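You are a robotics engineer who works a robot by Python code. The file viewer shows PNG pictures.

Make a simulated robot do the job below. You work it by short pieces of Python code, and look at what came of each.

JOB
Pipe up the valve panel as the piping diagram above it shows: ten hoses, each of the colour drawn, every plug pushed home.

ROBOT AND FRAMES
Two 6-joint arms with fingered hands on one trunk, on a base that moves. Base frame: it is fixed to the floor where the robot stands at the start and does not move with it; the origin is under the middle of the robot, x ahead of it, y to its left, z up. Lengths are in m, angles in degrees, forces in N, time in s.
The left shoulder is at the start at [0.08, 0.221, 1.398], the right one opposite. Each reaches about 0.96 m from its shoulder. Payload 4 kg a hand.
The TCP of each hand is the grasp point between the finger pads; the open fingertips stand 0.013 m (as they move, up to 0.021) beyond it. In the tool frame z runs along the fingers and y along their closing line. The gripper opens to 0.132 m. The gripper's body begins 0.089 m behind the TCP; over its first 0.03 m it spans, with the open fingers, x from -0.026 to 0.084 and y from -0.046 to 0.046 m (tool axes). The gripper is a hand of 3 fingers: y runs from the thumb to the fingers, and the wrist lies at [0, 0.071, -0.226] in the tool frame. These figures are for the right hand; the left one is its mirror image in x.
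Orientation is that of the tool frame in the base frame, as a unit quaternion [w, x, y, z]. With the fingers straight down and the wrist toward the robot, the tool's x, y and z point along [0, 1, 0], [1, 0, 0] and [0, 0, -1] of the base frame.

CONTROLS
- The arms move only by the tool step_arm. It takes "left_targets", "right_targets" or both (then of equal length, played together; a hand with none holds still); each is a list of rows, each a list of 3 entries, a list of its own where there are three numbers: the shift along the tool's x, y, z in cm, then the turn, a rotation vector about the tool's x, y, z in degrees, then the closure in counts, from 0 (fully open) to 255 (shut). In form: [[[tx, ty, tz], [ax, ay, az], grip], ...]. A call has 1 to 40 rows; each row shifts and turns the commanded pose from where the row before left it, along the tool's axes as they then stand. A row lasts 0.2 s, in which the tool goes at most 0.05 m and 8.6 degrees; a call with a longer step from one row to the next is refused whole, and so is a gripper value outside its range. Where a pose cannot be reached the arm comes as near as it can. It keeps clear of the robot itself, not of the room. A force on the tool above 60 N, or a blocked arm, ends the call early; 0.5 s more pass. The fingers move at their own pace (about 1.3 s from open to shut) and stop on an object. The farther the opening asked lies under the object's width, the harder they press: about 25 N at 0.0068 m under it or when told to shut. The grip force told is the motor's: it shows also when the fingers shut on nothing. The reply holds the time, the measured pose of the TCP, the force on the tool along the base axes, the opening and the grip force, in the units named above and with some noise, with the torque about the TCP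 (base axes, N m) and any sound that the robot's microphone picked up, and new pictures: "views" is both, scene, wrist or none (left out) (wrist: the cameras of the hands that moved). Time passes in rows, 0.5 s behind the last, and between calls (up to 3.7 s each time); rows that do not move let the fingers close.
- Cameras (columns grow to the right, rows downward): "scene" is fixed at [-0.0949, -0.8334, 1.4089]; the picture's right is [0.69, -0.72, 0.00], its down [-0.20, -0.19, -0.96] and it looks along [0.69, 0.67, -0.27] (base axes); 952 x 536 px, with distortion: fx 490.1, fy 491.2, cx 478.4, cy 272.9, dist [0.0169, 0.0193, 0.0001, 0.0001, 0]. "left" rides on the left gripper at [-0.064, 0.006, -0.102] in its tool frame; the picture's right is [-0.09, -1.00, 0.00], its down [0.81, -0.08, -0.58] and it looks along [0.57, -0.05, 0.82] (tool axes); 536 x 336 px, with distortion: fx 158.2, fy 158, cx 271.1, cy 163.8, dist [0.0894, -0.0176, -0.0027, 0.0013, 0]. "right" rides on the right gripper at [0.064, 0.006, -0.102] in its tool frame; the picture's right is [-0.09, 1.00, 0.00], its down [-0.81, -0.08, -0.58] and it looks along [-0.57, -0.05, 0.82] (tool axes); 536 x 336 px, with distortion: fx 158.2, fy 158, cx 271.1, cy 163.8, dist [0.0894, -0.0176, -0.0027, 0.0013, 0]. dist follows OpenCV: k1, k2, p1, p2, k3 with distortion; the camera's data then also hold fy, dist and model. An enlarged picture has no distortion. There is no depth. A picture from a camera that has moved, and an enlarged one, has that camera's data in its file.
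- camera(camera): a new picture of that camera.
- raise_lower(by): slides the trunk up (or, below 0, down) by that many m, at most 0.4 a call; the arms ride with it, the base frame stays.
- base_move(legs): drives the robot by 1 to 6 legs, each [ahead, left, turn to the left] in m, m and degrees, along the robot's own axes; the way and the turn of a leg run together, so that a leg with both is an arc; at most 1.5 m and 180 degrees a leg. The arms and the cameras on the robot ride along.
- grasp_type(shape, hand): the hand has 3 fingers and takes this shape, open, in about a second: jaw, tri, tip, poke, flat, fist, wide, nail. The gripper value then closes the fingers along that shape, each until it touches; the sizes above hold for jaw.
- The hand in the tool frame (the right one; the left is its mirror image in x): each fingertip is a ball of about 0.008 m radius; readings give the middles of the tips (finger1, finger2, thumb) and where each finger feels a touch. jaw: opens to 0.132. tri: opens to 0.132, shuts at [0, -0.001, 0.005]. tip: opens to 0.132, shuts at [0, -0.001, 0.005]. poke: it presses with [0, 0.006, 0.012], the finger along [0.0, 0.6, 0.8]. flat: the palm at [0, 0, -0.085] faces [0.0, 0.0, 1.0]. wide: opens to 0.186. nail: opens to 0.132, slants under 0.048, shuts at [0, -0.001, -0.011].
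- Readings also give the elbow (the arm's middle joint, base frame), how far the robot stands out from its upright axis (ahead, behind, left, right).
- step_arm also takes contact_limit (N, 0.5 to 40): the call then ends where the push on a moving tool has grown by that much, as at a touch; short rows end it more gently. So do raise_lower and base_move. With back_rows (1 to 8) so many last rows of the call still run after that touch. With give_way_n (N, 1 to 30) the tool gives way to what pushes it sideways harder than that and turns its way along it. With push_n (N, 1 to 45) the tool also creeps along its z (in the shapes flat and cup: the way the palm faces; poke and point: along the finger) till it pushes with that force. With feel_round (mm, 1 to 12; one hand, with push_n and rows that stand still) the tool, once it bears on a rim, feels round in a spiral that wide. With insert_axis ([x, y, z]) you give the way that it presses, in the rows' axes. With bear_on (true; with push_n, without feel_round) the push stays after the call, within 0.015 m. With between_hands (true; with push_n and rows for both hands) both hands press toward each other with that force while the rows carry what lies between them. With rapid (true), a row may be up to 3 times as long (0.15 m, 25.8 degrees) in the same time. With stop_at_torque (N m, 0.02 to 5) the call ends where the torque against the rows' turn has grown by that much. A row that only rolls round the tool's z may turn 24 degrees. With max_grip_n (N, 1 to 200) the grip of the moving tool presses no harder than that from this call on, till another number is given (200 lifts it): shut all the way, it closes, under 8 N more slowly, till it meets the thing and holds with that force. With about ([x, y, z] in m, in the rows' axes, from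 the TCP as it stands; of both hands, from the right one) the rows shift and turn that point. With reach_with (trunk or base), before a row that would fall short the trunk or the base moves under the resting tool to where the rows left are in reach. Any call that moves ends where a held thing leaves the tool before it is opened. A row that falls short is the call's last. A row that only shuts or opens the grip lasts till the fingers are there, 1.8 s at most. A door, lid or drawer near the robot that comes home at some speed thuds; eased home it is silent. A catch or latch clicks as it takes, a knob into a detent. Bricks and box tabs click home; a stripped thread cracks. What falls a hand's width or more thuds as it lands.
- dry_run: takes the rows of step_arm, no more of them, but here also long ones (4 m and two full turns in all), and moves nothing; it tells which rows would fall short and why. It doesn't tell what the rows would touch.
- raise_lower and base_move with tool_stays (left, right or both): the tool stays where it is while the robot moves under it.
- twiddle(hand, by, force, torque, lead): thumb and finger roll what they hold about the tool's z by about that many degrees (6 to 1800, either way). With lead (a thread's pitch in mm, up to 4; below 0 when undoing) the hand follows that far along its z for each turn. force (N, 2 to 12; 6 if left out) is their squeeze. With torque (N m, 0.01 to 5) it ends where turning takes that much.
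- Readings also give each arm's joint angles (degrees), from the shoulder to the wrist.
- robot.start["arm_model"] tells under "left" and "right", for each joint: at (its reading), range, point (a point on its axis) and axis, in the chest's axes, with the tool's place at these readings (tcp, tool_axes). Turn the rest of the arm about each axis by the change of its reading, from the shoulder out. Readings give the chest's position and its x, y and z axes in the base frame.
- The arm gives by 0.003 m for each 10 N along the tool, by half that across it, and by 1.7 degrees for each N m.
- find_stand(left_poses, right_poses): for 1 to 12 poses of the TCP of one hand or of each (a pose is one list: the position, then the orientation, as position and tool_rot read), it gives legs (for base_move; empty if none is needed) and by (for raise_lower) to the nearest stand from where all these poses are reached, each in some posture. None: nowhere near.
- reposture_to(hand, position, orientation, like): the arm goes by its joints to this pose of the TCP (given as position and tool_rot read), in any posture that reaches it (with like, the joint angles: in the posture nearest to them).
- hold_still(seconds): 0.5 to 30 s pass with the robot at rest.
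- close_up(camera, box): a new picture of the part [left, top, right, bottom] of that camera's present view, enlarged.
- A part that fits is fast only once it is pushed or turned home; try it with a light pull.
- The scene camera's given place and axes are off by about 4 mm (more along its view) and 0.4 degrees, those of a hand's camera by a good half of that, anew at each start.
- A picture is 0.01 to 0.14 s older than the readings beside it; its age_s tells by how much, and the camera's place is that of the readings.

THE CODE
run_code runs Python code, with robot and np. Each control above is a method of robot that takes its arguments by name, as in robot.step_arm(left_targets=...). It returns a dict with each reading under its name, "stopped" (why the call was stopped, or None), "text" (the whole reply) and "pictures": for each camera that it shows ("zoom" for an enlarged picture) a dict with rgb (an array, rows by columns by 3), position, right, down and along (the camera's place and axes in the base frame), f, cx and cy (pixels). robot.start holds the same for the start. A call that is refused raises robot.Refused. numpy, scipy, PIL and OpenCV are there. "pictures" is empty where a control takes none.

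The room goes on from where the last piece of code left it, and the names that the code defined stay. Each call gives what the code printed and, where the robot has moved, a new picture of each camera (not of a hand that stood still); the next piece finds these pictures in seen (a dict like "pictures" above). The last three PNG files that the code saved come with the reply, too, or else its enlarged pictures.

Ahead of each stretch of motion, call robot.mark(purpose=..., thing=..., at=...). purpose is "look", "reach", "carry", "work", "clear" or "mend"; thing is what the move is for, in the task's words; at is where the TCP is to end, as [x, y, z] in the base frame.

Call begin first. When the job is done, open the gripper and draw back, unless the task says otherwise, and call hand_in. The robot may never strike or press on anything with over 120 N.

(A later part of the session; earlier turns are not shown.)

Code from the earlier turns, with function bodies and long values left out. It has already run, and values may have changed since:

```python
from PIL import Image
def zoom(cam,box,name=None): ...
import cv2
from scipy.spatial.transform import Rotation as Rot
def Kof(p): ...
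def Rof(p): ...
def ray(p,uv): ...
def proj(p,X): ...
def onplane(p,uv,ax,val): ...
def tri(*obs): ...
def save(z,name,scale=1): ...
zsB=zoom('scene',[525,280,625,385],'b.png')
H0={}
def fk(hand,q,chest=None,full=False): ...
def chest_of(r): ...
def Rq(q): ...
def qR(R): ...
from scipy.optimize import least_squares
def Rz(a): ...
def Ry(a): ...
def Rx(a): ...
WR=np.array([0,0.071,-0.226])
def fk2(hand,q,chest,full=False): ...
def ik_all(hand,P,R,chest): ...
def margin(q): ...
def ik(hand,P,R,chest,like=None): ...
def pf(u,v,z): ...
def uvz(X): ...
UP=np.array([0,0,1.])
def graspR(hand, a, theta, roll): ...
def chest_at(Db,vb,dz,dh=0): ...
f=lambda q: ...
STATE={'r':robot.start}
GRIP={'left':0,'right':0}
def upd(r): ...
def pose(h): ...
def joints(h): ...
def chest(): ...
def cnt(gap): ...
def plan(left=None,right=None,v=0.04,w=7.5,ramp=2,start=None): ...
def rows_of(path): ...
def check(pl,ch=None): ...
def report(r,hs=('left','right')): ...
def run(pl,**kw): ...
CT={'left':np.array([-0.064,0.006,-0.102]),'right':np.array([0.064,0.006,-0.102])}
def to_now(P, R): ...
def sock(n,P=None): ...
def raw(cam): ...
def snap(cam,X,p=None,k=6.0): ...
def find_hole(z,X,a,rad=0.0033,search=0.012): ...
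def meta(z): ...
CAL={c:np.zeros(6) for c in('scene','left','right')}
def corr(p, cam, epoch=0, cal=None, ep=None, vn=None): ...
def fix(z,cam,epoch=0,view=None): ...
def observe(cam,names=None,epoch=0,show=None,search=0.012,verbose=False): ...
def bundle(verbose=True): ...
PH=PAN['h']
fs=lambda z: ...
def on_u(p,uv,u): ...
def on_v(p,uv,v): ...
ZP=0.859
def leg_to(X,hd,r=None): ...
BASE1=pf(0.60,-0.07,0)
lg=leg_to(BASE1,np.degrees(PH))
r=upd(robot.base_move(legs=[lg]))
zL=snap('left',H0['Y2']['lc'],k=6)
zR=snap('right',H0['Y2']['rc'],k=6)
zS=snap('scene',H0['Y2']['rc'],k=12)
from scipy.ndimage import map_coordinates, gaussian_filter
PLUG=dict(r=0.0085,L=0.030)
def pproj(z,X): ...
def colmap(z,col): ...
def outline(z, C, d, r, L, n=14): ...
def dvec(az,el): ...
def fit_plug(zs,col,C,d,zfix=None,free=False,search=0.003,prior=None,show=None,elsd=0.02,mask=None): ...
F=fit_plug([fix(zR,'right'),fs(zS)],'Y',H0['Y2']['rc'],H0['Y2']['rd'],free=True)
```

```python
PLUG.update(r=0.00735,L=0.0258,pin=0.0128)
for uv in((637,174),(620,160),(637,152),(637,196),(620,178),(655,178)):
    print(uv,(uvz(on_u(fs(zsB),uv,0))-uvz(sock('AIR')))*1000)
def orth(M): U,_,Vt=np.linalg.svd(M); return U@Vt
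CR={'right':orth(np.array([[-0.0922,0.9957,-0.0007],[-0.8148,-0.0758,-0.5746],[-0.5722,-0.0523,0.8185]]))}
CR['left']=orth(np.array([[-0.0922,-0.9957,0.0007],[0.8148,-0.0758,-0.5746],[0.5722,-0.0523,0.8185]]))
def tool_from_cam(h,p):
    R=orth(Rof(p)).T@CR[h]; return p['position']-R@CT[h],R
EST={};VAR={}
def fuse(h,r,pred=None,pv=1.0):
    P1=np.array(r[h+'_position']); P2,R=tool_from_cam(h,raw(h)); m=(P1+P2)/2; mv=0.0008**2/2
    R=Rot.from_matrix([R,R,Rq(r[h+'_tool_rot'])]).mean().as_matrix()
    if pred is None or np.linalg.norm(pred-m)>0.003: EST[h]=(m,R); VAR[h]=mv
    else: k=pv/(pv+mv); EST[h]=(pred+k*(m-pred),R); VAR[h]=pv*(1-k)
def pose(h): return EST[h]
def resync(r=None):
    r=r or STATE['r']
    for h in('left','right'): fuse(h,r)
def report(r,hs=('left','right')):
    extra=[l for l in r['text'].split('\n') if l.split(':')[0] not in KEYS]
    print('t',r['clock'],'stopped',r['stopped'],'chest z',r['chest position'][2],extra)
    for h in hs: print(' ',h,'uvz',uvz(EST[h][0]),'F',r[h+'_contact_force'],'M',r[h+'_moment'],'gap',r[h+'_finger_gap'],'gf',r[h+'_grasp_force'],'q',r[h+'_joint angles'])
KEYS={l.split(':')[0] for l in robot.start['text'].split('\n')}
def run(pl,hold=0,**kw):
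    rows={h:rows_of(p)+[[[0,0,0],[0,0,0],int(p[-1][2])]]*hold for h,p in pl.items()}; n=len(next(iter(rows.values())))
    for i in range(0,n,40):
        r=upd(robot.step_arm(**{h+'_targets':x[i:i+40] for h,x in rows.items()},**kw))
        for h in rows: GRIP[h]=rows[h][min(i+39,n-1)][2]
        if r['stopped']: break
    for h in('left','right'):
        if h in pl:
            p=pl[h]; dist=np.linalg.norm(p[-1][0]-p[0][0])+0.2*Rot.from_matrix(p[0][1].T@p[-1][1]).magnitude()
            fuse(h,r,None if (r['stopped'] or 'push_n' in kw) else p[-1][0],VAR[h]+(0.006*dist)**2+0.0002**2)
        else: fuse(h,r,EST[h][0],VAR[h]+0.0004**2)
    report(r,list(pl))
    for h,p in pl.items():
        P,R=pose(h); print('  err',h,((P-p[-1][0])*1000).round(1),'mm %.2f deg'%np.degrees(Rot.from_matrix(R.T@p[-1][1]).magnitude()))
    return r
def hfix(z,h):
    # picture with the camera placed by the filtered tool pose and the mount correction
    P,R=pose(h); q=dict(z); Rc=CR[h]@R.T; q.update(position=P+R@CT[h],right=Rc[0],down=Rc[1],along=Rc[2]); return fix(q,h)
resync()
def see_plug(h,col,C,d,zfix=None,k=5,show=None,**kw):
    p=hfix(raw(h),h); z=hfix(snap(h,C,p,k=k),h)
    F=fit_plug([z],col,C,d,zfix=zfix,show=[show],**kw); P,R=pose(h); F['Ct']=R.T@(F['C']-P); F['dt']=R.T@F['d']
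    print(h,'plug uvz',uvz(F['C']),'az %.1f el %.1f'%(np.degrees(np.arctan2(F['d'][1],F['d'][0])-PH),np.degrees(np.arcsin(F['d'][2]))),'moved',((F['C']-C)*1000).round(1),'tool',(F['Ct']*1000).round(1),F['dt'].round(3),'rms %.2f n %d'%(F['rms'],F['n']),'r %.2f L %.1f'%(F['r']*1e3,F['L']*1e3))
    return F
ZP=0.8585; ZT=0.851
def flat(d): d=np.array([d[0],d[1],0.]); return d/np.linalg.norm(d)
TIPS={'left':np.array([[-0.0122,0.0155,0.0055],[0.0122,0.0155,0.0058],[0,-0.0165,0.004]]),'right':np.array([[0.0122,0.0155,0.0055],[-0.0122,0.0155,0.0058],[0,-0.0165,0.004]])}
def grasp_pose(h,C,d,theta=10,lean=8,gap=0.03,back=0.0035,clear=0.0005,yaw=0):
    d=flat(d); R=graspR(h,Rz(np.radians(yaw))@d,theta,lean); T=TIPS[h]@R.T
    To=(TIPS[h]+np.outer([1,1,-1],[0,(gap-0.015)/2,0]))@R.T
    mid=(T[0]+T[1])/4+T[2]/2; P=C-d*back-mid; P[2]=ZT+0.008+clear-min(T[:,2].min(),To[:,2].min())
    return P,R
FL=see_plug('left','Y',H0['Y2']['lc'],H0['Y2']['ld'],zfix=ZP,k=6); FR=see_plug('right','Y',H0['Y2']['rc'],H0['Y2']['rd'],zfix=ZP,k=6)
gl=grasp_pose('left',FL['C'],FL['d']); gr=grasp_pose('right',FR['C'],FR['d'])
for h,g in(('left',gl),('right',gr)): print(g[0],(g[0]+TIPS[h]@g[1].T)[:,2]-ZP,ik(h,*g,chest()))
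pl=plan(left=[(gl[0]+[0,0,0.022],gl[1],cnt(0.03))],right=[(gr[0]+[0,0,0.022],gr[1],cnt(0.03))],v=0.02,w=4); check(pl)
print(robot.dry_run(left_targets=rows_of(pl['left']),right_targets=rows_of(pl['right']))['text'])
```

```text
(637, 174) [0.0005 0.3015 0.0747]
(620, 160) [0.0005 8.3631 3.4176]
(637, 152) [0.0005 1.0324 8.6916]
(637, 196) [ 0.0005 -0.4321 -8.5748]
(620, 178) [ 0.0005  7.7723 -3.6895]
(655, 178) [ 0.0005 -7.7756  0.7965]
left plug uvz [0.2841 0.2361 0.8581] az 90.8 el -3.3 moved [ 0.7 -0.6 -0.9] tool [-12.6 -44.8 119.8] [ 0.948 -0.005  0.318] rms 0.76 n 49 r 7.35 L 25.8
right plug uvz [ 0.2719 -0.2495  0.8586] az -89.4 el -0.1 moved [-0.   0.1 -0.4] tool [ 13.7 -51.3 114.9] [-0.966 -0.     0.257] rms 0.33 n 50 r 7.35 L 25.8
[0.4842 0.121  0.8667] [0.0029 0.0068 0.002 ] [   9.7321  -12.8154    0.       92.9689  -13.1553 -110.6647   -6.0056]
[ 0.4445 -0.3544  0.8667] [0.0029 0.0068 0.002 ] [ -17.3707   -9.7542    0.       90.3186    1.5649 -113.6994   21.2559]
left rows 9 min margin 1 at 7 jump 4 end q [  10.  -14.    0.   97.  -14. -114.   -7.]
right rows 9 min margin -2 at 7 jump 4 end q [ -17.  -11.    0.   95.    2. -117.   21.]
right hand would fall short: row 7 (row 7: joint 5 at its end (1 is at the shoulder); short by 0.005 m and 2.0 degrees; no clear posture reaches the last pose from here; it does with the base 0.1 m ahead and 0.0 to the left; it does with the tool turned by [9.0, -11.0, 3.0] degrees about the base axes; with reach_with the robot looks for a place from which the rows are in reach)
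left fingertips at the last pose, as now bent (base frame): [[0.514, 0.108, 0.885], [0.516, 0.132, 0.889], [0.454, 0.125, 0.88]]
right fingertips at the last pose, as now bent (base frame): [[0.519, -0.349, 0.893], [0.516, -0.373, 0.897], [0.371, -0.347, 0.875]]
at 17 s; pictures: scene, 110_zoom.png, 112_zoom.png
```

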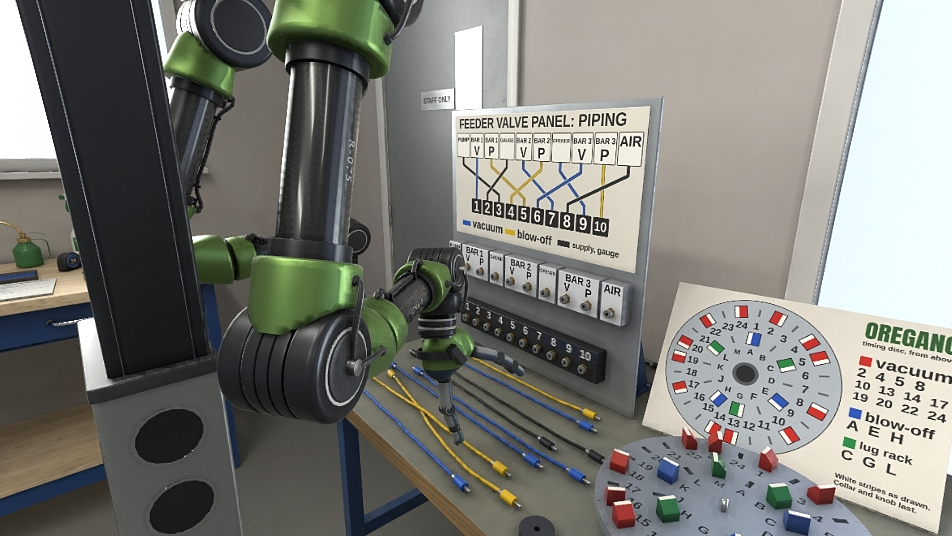

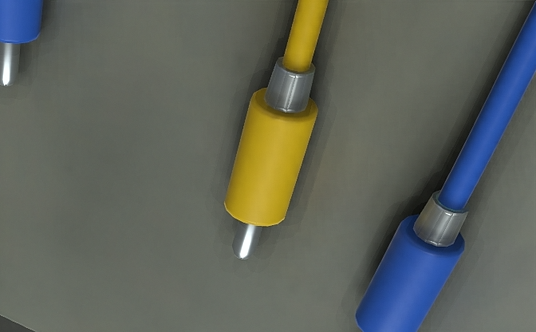

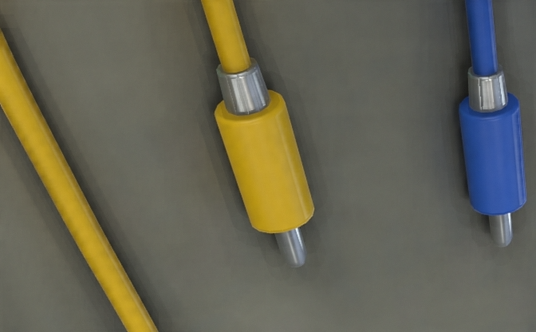

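```python
gl=grasp_pose('left',FL['C'],FL['d'],lean=8); gr=grasp_pose('right',FR['C'],FR['d'],lean=8)
robot.mark(purpose='reach',thing='yellow hose',at=gr[0].tolist())
r=upd(robot.raise_lower(by=0.018)); resync(); report(r)
def above(h,F,dz,lean,**kw):
    g=grasp_pose(h,F['C'],F['d'],lean=lean,**kw); return (g[0]+[0,0,dz],g[1],cnt(kw.get('gap',0.03)))
pl=plan(left=[above('left',FL,0.02,12)],right=[above('right',FR,0.02,12)],v=0.022,w=4); check(pl)
print(ik('right',*gr,chest()))
d=robot.dry_run(left_targets=rows_of(pl['left']),right_targets=rows_of(pl['right']))['text']; print(d)
if 'every row' in d:
    r=run(pl); print(r['left_fingertips'],r['right_fingertips'])
    FL2=see_plug('left','Y',FL['C'],FL['d'],zfix=ZP,k=3.5,show='a.png'); FR2=see_plug('right','Y',FR['C'],FR['d'],zfix=ZP,k=3.5,show='b.png')
    for h,F in(('left',FL2),('right',FR2)): see_plug(h,'Y',F['C'],F['d'],k=3.5)
```

```text
t 17.6 stopped None chest z 1.5831 []
  left uvz [0.3025 0.2184 1.0022] F [0.0, -0.1, -0.7] M [-0.02, -0.02, 0.04] gap 0.0444 gf 0.1 q [3.5, -31.1, 0.0, 124.9, -12.1, -106.1, 5.0]
  right uvz [ 0.2887 -0.2325  1.0009] F [-0.4, -0.3, 0.3] M [0.01, 0.01, -0.01] gap 0.132 gf 0.1 q [-34.2, -26.3, 0.0, 121.5, -4.8, -108.7, 41.4]
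left rows 8 min margin 7 at 3 jump 5 end q [  10.  -15.    0.   96.  -12. -108.   -5.]
right rows 8 min margin 4 at 5 jump 5 end q [ -18.  -12.    0.   94.    1. -111.   22.]
[ -16.7948   -8.7384    0.       86.4619    1.2767 -110.9203   20.5585]
every row is in reach
left fingertips at the last pose, as now bent (base frame): [[0.516, 0.106, 0.887], [0.519, 0.13, 0.89], [0.457, 0.124, 0.877]]
right fingertips at the last pose, as now bent (base frame): [[0.517, -0.351, 0.898], [0.514, -0.374, 0.902], [0.371, -0.348, 0.87]]
t 20.6 stopped None chest z 1.5841 ["left joints allow a turn about the tool's z of: [160.0, -110.0]", "right joints allow a turn about the tool's z of: [140.0, -190.0]"]
  left uvz [0.2813 0.2317 0.8882] F [0.5, 0.0, -0.4] M [0.02, -0.02, -0.02] gap 0.0307 gf 0.0 q [9.5, -15.7, 0.0, 96.6, -12.4, -107.4, -5.1]
  right uvz [ 0.2736 -0.2458  0.8884] F [0.0, -0.1, 0.8] M [0.04, 0.03, -0.01] gap 0.0301 gf 0.1 q [-18.0, -13.2, 0.0, 94.6, 0.9, -110.7, 22.0]
  err left [ 3.3 -0.4 -0.2] mm 0.11 deg
  err right [-1.3 -0.5  0.1] mm 0.18 deg
[[-0.011, 0.0224, 0.0054], [0.012, 0.0226, 0.0051], [0.0008, -0.0245, 0.0043]] [[0.0115, 0.0227, 0.0042], [-0.0125, 0.023, 0.0055], [0.0, -0.0239, 0.0035]]
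left plug uvz [0.2848 0.2347 0.8578] az 91.6 el -5.8 moved [-0.8 -1.3 -0.3] tool [-2.1 -9.7 29. ] [ 0.963 -0.034  0.269] rms 1.35 n 50 r 7.35 L 25.8
right plug uvz [ 0.2716 -0.2484  0.8583] az -89.3 el -1.6 moved [ 0.4  1.1 -0.3] tool [ 2.6 -4.2 29.9] [-0.98  -0.003  0.199] rms 0.34 n 50 r 7.35 L 25.8
left plug uvz [0.2844 0.2388 0.8522] az 92.1 el 0.1 moved [ 0.8  4.1 -5.6] tool [  1.  -10.5  35.2] [ 0.985 -0.02   0.169] rms 0.54 n 50 r 7.35 L 25.8
right plug uvz [ 0.2714 -0.2492  0.8572] az -89.5 el -0.2 moved [ 0.  -0.8 -1.1] tool [ 2.  -4.3 31.2] [-0.985 -0.001  0.175] rms 0.26 n 50 r 7.35 L 25.8
at 21 s; pictures: scene, right, left, a.png, b.png
```

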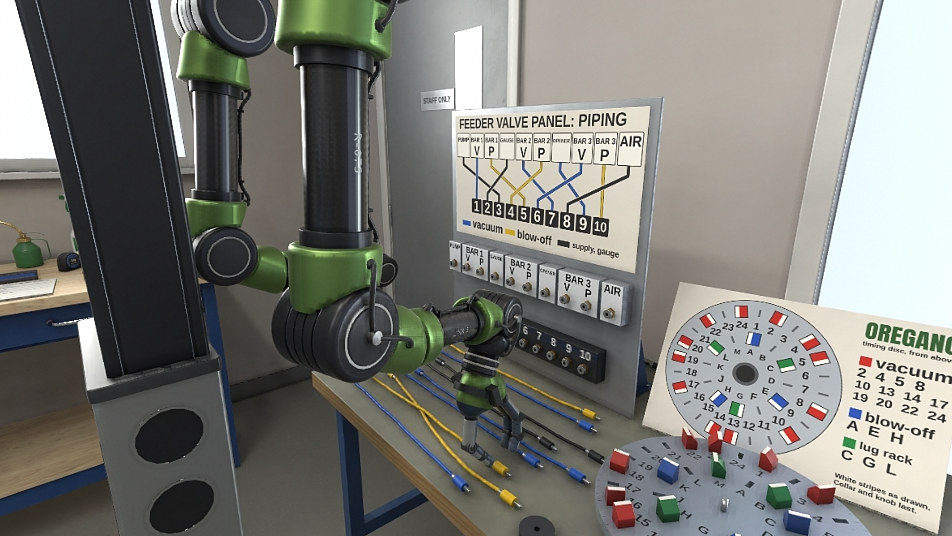

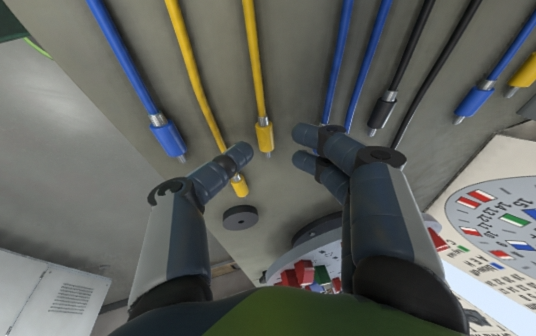

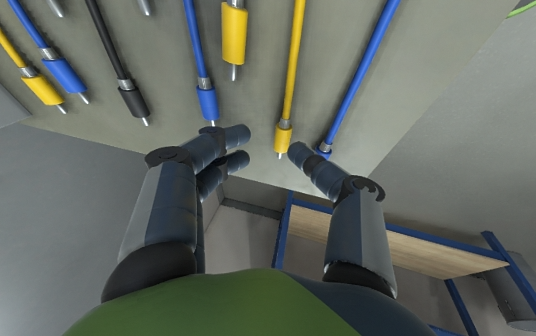

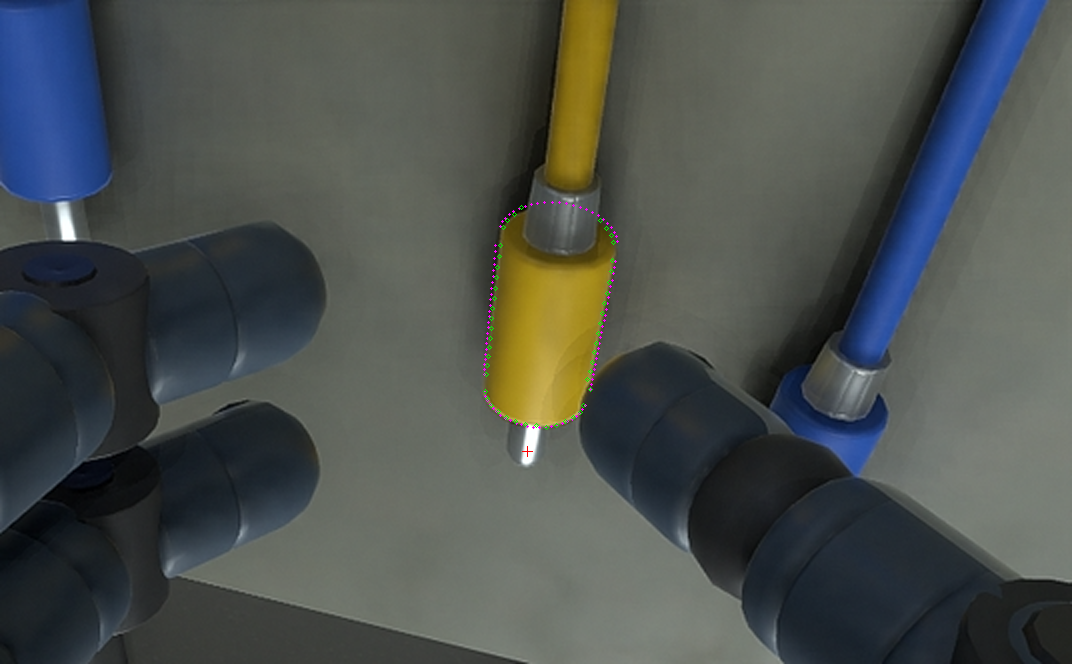

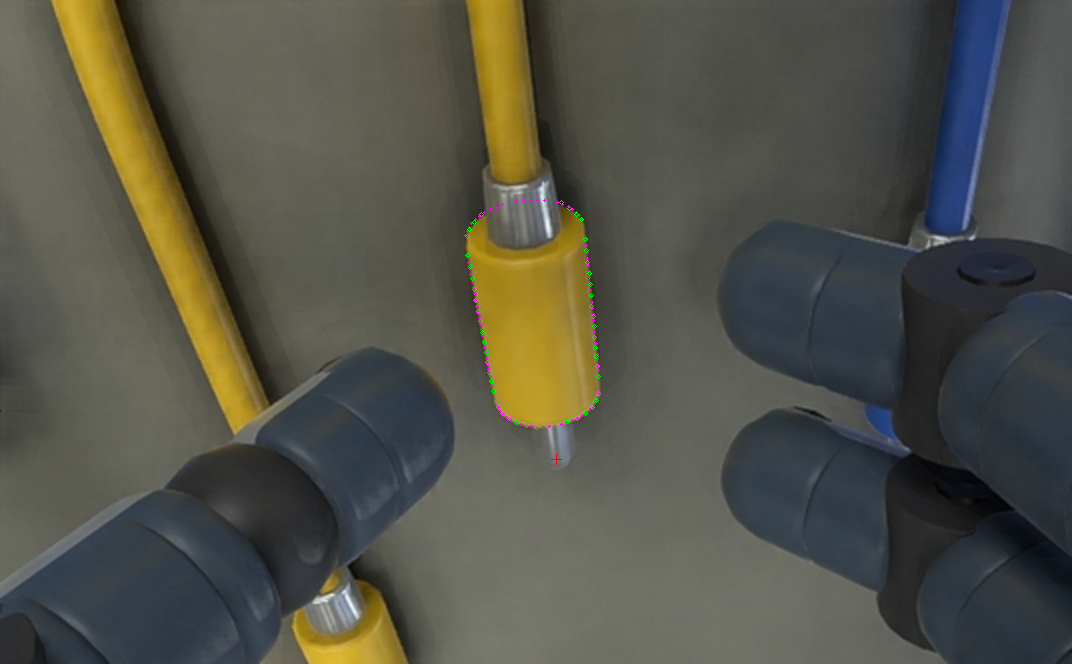

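```python
def tip_edges(h,tips,k=3.5,show=None,cal=None):
    P,R=np.zeros(3),np.eye(3); p=raw(h); q=dict(p); q.update(position=CT[h],right=CR[h][0],down=CR[h][1],along=CR[h][2])
    z=snap(h,np.mean(tips,0)*[1,0,1],q,k=k); z=dict(z); z.update(position=CT[h],right=CR[h][0],down=CR[h][1],along=CR[h][2])
    a=gaussian_filter(z['rgb'].astype(float),(0.7,0.7,0)); m=(a[...,2]-a[...,0])/(a.sum(2)+20)/0.12-a.mean(2)/90
    zc=fix(z,h); out=[]; im=cv2.resize(z['rgb'],None,fx=2,fy=2,interpolation=cv2.INTER_CUBIC)
    for i,T in enumerate(tips):
        c=pproj(zc,T)[0]; rp=0.008*z['f']/((T-zc['position'])@zc['along']); inn=pproj(zc,T*[1,0,1])[0]-c; a0=np.arctan2(inn[1],inn[0])
        for an in a0+np.radians(np.linspace(-75,75,21)):
            nv=np.array([np.cos(an),np.sin(an)]); t=np.arange(rp*0.5,rp*1.5,0.5); qq=c+np.outer(t,nv); pr=map_coordinates(m,[qq[:,1],qq[:,0]],order=1); g=pr[:-6]-pr[6:]; j=np.argmax(g)
            if g[j]>0.35: e=c+t[j+3]*nv; out.append((i,e)); cv2.circle(im,tuple(int(round(2*x+0.5)) for x in e),2,(0,255,0),1)
        cv2.circle(im,tuple(int(round(2*x+0.5)) for x in c),int(2*rp),(255,0,255),1)
    if show: Image.fromarray(im).save(show)
    return z,out
TE={}
for h,nm in(('left','a.png'),('right','b.png')):
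    tips=np.array(STATE['r'][h+'_fingertips'])
    for it in range(2):
        z,E=tip_edges(h,tips,show=nm)
        def res(x):
            o,R=corr(z,h,0,x[:6]); out=[]
            for i,e in E:
                v=R.T@np.array([(e[0]-z['cx'])/z['f'],(e[1]-z['cy'])/z['f'],1]); v/=np.linalg.norm(v); out.append((np.linalg.norm(np.cross(tips[i]-o,v))-x[6])/0.0002)
            return np.r_[out,x[:3]/0.004,x[3:6]/0.001,(x[6]-0.008)/0.001]
        s=least_squares(res,np.r_[CAL[h],0.008],x_scale=0.001,loss='soft_l1'); print(h,s.x*1000,s.fun[:len(E)].std(),len(E)); CAL[h]=s.x[:6]
    TE[h]=(z,E,tips)
```

```text
left [ 2.9814  2.2619 -0.9357  0.2167 -0.0418 11.402   8.3111] 2.526232527658638 61
left [ 3.2299  3.0622 -5.0949  0.1183 -0.1378  0.1007  8.2284] 2.230067317354964 63
right [-1.8295  2.259   2.409   0.2397 -0.4125 -8.5279  8.4265] 2.204502654698107 63
right [-1.794   2.6516 -0.5019  0.2482 -0.4668 -1.3484  8.1829] 1.576394793018337 63
at 21 s; pictures: a.png, b.png
```

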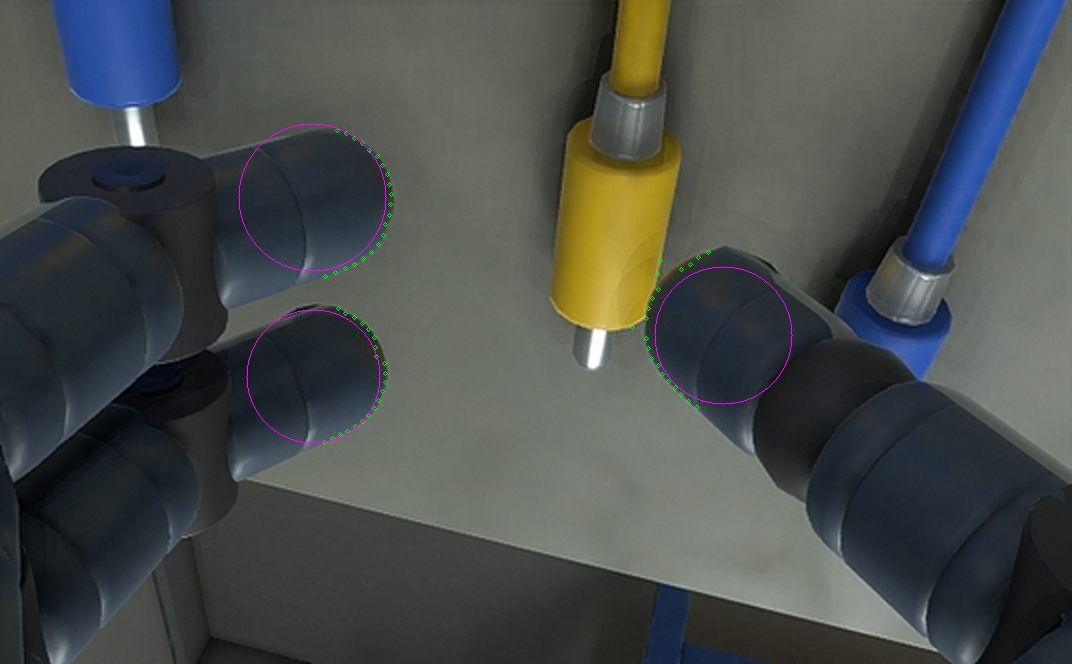

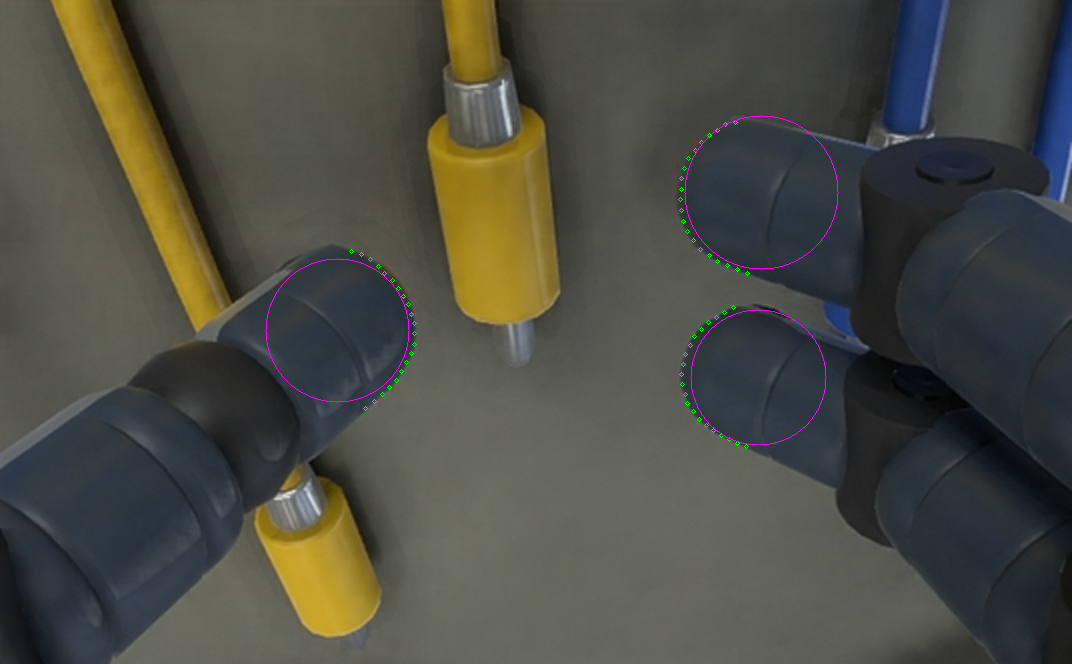

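```python
CAL_TIP={h:CAL[h].copy() for h in('left','right')}
CAL['right']=np.array([0.0003,0,-0.0003,0,0,0]); CAL['left']=np.array([0.001,0.0003,-0.0048,0,0,0])
def draw_hand(z,h,name,extra=[]):
    P,R=pose(h); im=z['rgb'].copy()
    for T in np.array(STATE['r'][h+'_fingertips']):
        X=P+R@T; c=pproj(z,X)[0]; cv2.circle(im,tuple(int(round(a)) for a in c),int(0.008*z['f']/((X-z['position'])@z['along'])),(255,0,255),1)
    for X in extra: cv2.drawMarker(im,tuple(int(round(a)) for a in pproj(z,X)[0]),(255,0,0),cv2.MARKER_CROSS,10,1)
    Image.fromarray(im).save(name)
z=fs(snap('scene',pose('right')[0],k=9)); draw_hand(z,'right','a.png',[FR2['C']])
z=fs(snap('scene',pose('right')[0]+[0,0,0.1],k=2.5)); draw_hand(z,'right','b.png',[pose('right')[0]+pose('right')[1]@WR])
FL2=see_plug('left','Y',FL['C'],FL['d'],zfix=ZP,k=3.5); FR2=see_plug('right','Y',FR['C'],FR['d'],zfix=ZP,k=3.5)
```

```text
left plug uvz [0.2861 0.2337 0.8581] az 92.0 el -2.5 moved [-2.2 -2.2 -0. ] tool [ -3.  -10.9  28.3] [ 0.976 -0.028  0.214] rms 0.73 n 49 r 7.35 L 25.8
right plug uvz [ 0.2721 -0.2485  0.8583] az -89.2 el -1.6 moved [-0.1  1.1 -0.3] tool [ 2.5 -4.7 29.8] [-0.98  -0.002  0.2  ] rms 0.36 n 50 r 7.35 L 25.8
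at 21 s; pictures: a.png, b.png
```

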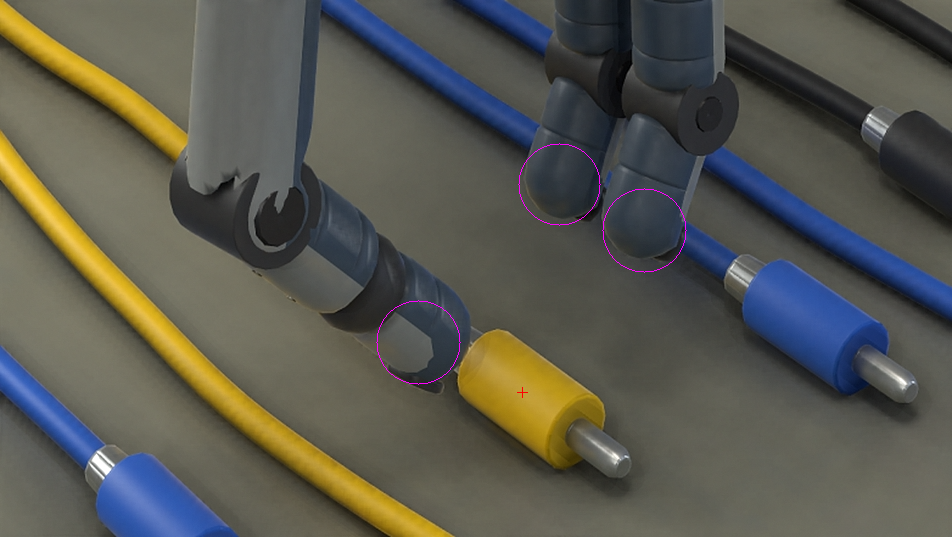

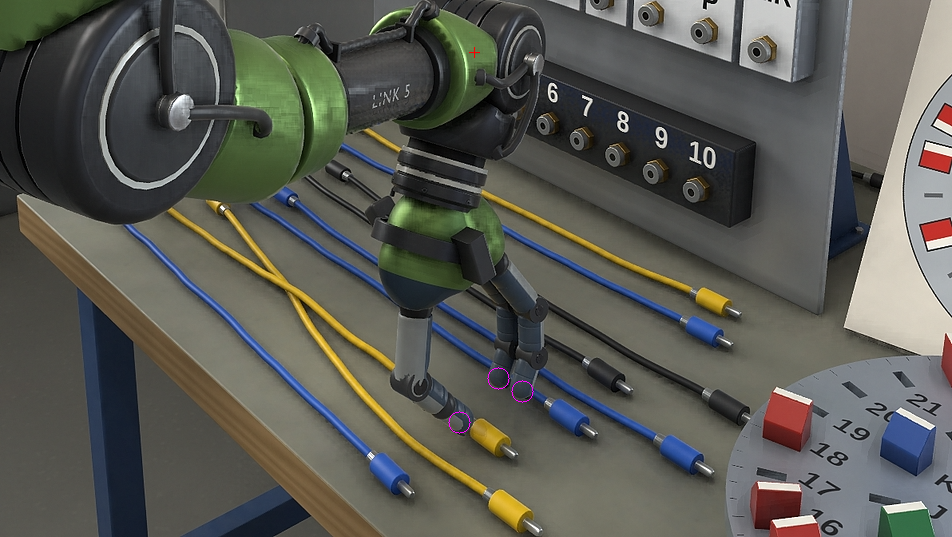

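```python
CAL['right']=np.array([-0.0007,0.0013,-0.0005,0,0,0]); CAL['left']=np.array([0.002,0.0016,-0.005,0,0,0])
ZP=0.8575; ZT=0.850
FL2=see_plug('left','Y',FL['C'],FL['d'],zfix=ZP,k=3.5); FR2=see_plug('right','Y',FR['C'],FR['d'],zfix=ZP,k=3.5)
gl=grasp_pose('left',FL2['C'],FL2['d'],clear=0.0025,back=0.003); gr=grasp_pose('right',FR2['C'],FR2['d'],clear=0.0025,back=0.003)
pl=plan(left=[gl+(cnt(0.03),)],right=[gr+(cnt(0.03),)],v=0.007,w=2); check(pl)
r=run(pl)
zr=[[[0,0,0],[0,0,0],cnt(0.03)]]*6
r=upd(robot.step_arm(left_targets=zr,right_targets=zr,push_n=2.5)); resync(); print(r['text'])
for h in('left','right'):
    P,R=pose(h); print(h,P,(P+np.array(r[h+'_fingertips'])@R.T)[:,2]-0.008)
FL3=see_plug('left','Y',FL2['C'],FL2['d'],zfix=ZP,k=3.5,show='a.png'); FR3=see_plug('right','Y',FR2['C'],FR2['d'],zfix=ZP,k=3.5,show='b.png')
z=fs(snap('scene',pose('right')[0],k=9)); draw_hand(z,'right','c.png',[FR3['C']])
```

```text
left plug uvz [0.2872 0.2355 0.8573] az 92.0 el -1.0 moved [-3.2 -0.2 -0.8] tool [ -1.2 -12.2  29.1] [ 0.982 -0.023  0.188] rms 0.53 n 49 r 7.35 L 25.8
right plug uvz [ 0.2732 -0.2502  0.8576] az -89.5 el 0.2 moved [-1.4 -0.5 -1. ] tool [ 0.9 -6.  30.5] [-0.986  0.     0.17 ] rms 0.26 n 49 r 7.35 L 25.8
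left rows 6 min margin 7 at 0 jump 2 end q [   9.  -12.    0.   90.  -12. -108.   -4.]
right rows 6 min margin 4 at 0 jump 2 end q [ -17.   -9.    0.   87.    1. -111.   20.]
t 22.2 stopped None chest z 1.5843 ['left_touch: [-, -, [-0.0055, -0.0253, 0.0139]]', 'right_touch: [-, -, [0.0052, -0.0257, 0.015]]', "left joints allow a turn about the tool's z of: [160.0, -120.0]", "right joints allow a turn about the tool's z of: [140.0, -190.0]"]
  left uvz [0.287  0.2316 0.868 ] F [-0.5, 0.2, 3.2] M [0.02, 0.06, -0.02] gap 0.0305 gf 0.0 q [9.5, -13.0, 0.0, 90.5, -12.3, -108.5, -4.2]
  right uvz [ 0.273  -0.246   0.8686] F [-0.4, 1.4, 1.4] M [0.01, 0.01, 0.02] gap 0.0301 gf 0.0 q [-17.2, -9.9, 0.0, 87.7, 1.3, -111.0, 20.9]
  err left [ 0.3 -0.1  0.3] mm 0.27 deg
  err right [0.5 0.3 0.9] mm 0.24 deg
clock: 23.6
left_position: [0.4814, 0.1211, 0.8673]
left_tool_rot: [-0.009, 0.725, 0.68, 0.109]
left_contact_force: [0.5, 0.2, 3.1]
left_mean force: [0.36, 0.17, 3.26]
left_moment: [0.04, 0.05, -0.01]
left_finger_gap: 0.0296
left_grasp_force: 0.0
left_shape: jaw
left_fingertips: [[-0.011, 0.0224, 0.0054], [0.012, 0.0226, 0.0051], [0.0008, -0.0245, 0.0043]]
left_touch: [-, -, [-0.0051, -0.0246, 0.0148]]
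left_joint angles: [9.6, -13.1, 0.0, 90.6, -12.3, -108.5, -4.3]
left_elbow: [0.1919, 0.0599, 1.2089]
right_position: [0.4437, -0.3548, 0.8687]
right_tool_rot: [0.111, 0.74, 0.664, -0.019]
right_contact_force: [-0.4, 0.7, 2.0]
right_mean force: [-0.37, 0.38, 2.07]
right_moment: [-0.03, 0.02, 0.0]
right_finger_gap: 0.0299
right_grasp_force: 0.0
right_shape: jaw
right_fingertips: [[0.0115, 0.0227, 0.0042], [-0.0125, 0.023, 0.0055], [0.0, -0.0239, 0.0035]]
right_touch: [-, -, [0.0049, -0.0257, 0.014]]
right_joint angles: [-17.2, -9.8, 0.0, 87.6, 1.3, -111.1, 20.9]
right_elbow: [0.1649, -0.3829, 1.2082]
left joints allow a turn about the tool's z of: [160.0, -120.0]
right joints allow a turn about the tool's z of: [140.0, -190.0]
trunk travel left (down, up): [-0.837, 0.003]
robot x, y, heading: [0.1401, -0.1482, -6.2]
stands out: [0.43, 0.29, 0.327, 0.31]
chest position: [0.1371, -0.1472, 1.5842]
chest axes: [[0.9942, -0.1078, -0.0009], [0.1078, 0.9942, -0.0001], [0.0009, 0.0, 1.0]]
left [0.4814 0.121  0.8686] [0.8565 0.8607 0.8532]
right [ 0.4438 -0.3548  0.8683] [0.8574 0.8604 0.8536]
left plug uvz [0.2866 0.2351 0.8572] az 91.9 el -1.2 moved [ 0.6 -0.5 -0.1] tool [ 1.6 -1.1 11.8] [ 0.981 -0.002  0.192] rms 0.52 n 50 r 7.35 L 25.8
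right plug uvz [ 0.2733 -0.2494  0.8575] az -89.5 el 0.1 moved [ 0.   0.8 -0.1] tool [-1.9 -2.1 11.1] [-0.985 -0.004  0.175] rms 0.25 n 50 r 7.35 L 25.8
at 24 s; pictures: scene, right, left, a.png, b.png, c.png
```

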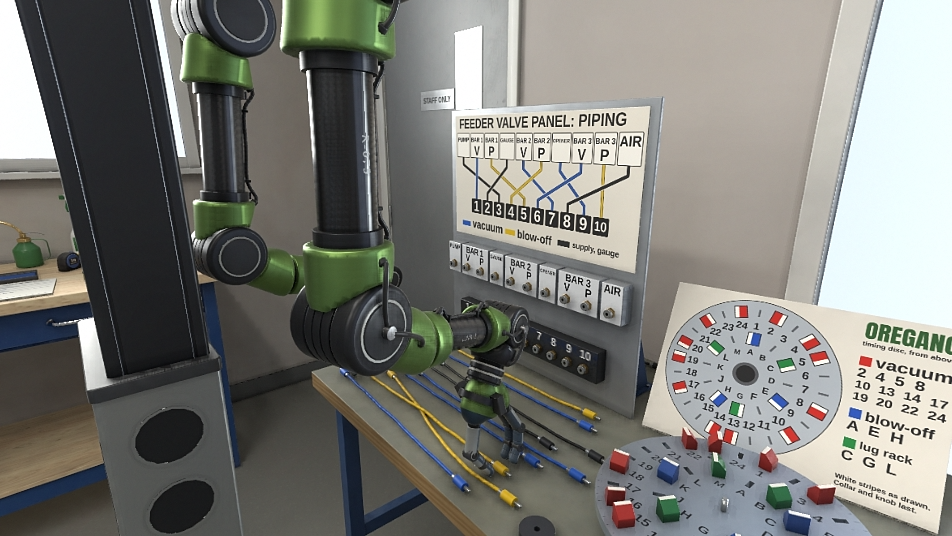

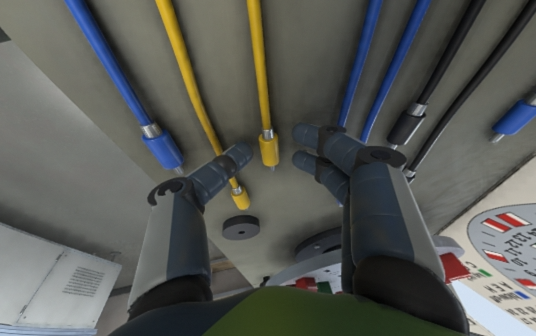

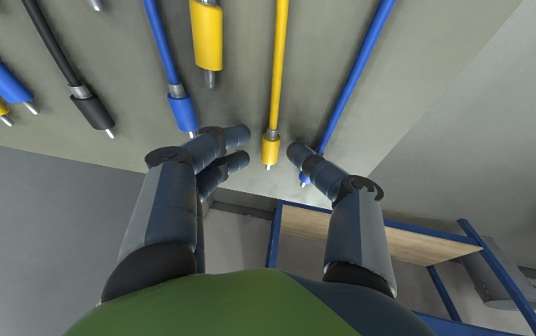

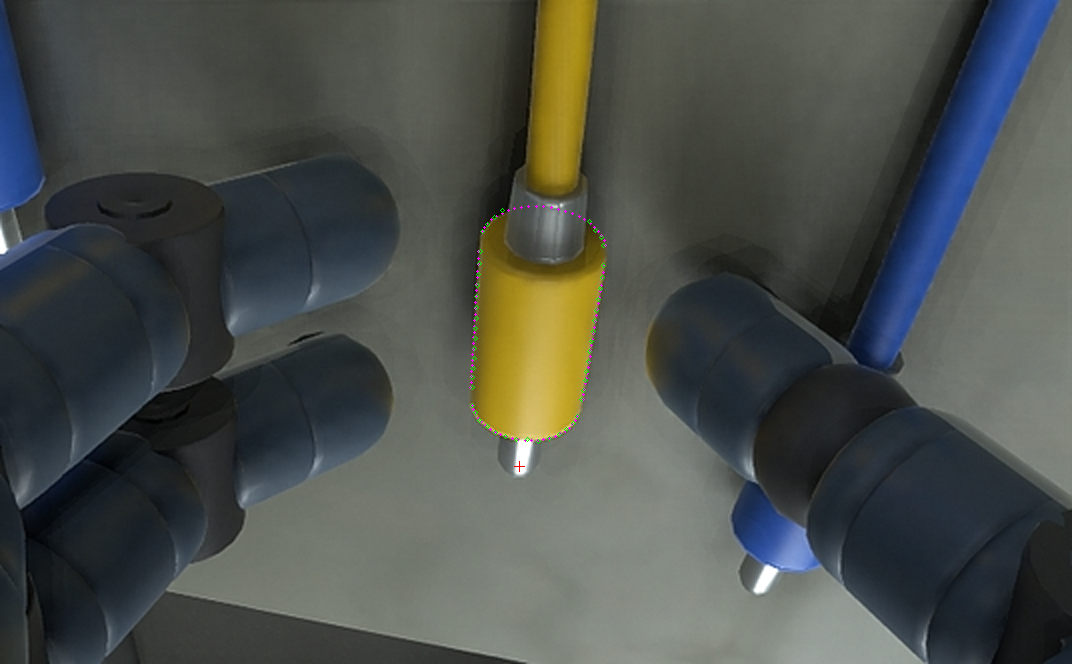

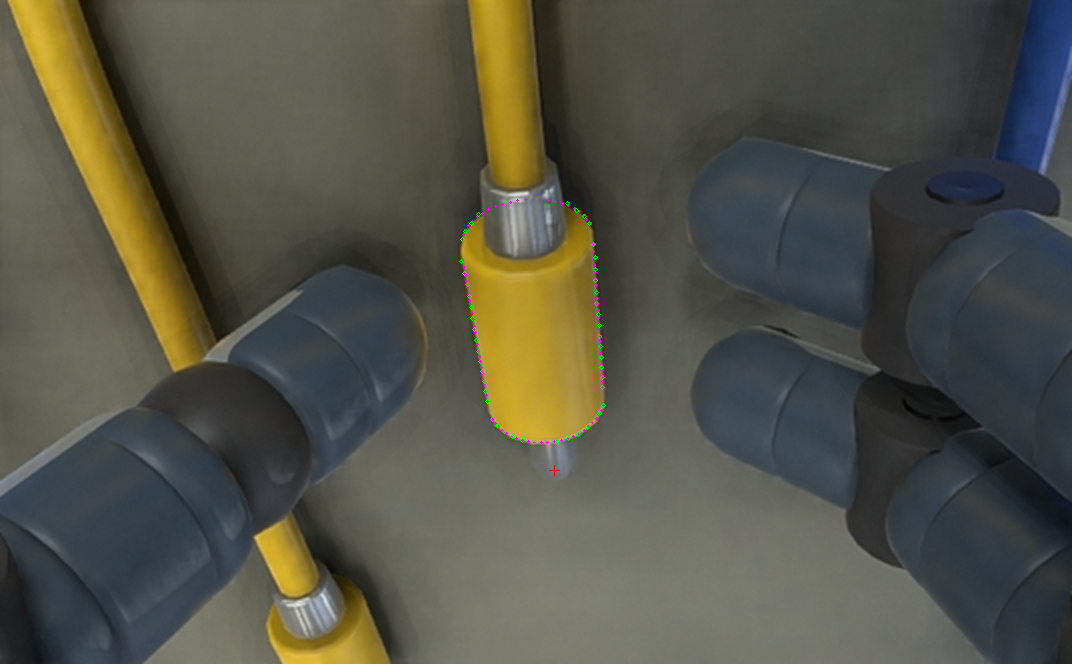

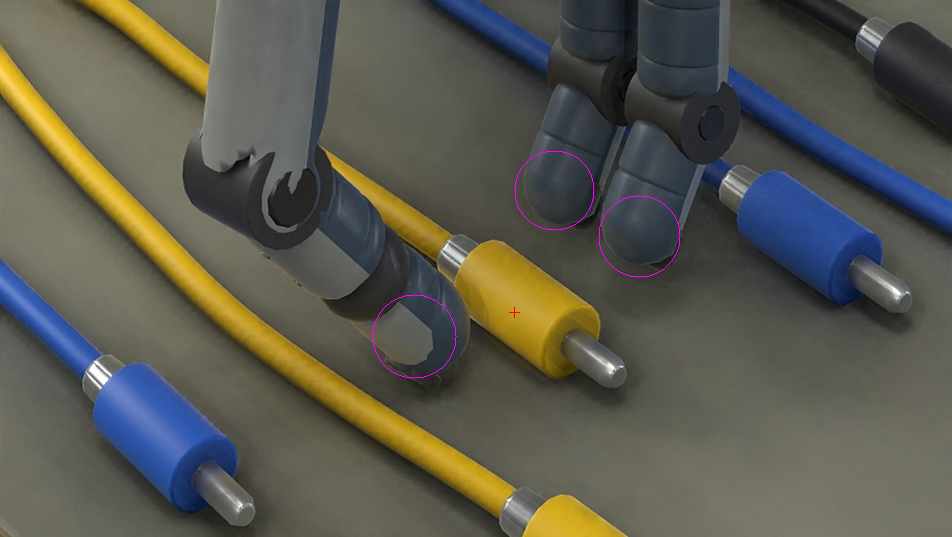

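```python
zr=[[[0,0,0],[0,0,0],cnt(0.019)]]*3+[[[0,0,0],[0,0,0],255]]*3
r=upd(robot.step_arm(left_targets=zr,right_targets=zr,push_n=2.5)); GRIP.update(left=255,right=255); resync(); print(r['text'])
FL4=see_plug('left','Y',FL3['C'],FL3['d'],zfix=ZP,k=3.5,show='a.png'); FR4=see_plug('right','Y',FR3['C'],FR3['d'],zfix=ZP,k=3.5,show='b.png')
z=fs(snap('scene',pose('right')[0],k=9)); draw_hand(z,'right','c.png',[FR4['C']])
```

```text
clock: 26.1
left_position: [0.48, 0.1205, 0.8679]
left_tool_rot: [-0.009, 0.725, 0.68, 0.109]
left_contact_force: [-1.5, 0.1, 2.2]
left_mean force: [-0.16, 0.01, 1.89]
left_moment: [-0.02, 0.03, 0.06]
left_finger_gap: 0.0089
left_grasp_force: 5.2
left_shape: jaw
left_fingertips: [[-0.0122, 0.0139, 0.0054], [0.0119, 0.0115, 0.0049], [-0.0001, -0.0123, 0.0038]]
left_touch: [[-0.0089, 0.0076, 0.0076], [0.0109, 0.0065, 0.0078], [0.0002, -0.0051, 0.0055]]
left_joint angles: [9.6, -13.0, 0.0, 90.3, -12.3, -108.2, -4.2]
left_elbow: [0.1919, 0.0599, 1.2089]
right_position: [0.4432, -0.3561, 0.8674]
right_tool_rot: [0.112, 0.739, 0.664, -0.018]
right_contact_force: [-0.4, 0.1, 1.4]
right_mean force: [-0.28, 0.36, 2.38]
right_moment: [0.0, 0.02, 0.01]
right_finger_gap: 0.0069
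right_grasp_force: 5.3
right_shape: jaw
right_fingertips: [[0.0117, 0.013, 0.0065], [-0.0119, 0.0114, 0.0051], [-0.0008, -0.0116, 0.0043]]
right_touch: [[0.0089, 0.0067, 0.0081], [-0.0107, 0.0065, 0.009], [0.0008, -0.0061, 0.0064]]
right_joint angles: [-17.2, -9.9, 0.0, 87.6, 1.2, -110.8, 20.9]
right_elbow: [0.1637, -0.3827, 1.2063]
left joints allow a turn about the tool's z of: [160.0, -120.0]
right joints allow a turn about the tool's z of: [140.0, -190.0]
trunk travel left (down, up): [-0.837, 0.003]
robot x, y, heading: [0.1401, -0.1482, -6.2]
stands out: [0.429, 0.29, 0.327, 0.31]
chest position: [0.137, -0.1472, 1.5842]
chest axes: [[0.9942, -0.1077, -0.0008], [0.1077, 0.9942, -0.0001], [0.0008, 0.0, 1.0]]
left plug uvz [0.2862 0.2351 0.8573] az 93.6 el -0.5 moved [ 0.4 -0.1  0.1] tool [ 2.   1.1 10.9] [ 0.984 -0.031  0.176] rms 0.99 n 27 r 7.35 L 25.8
right plug uvz [ 0.2711 -0.2506  0.8575] az -87.7 el 0.2 moved [ 2.  -1.4 -0. ] tool [-2.   1.1 10.4] [-0.984  0.027  0.177] rms 0.79 n 25 r 7.35 L 25.8
at 26 s; pictures: scene, right, left, a.png, b.png, c.png
```

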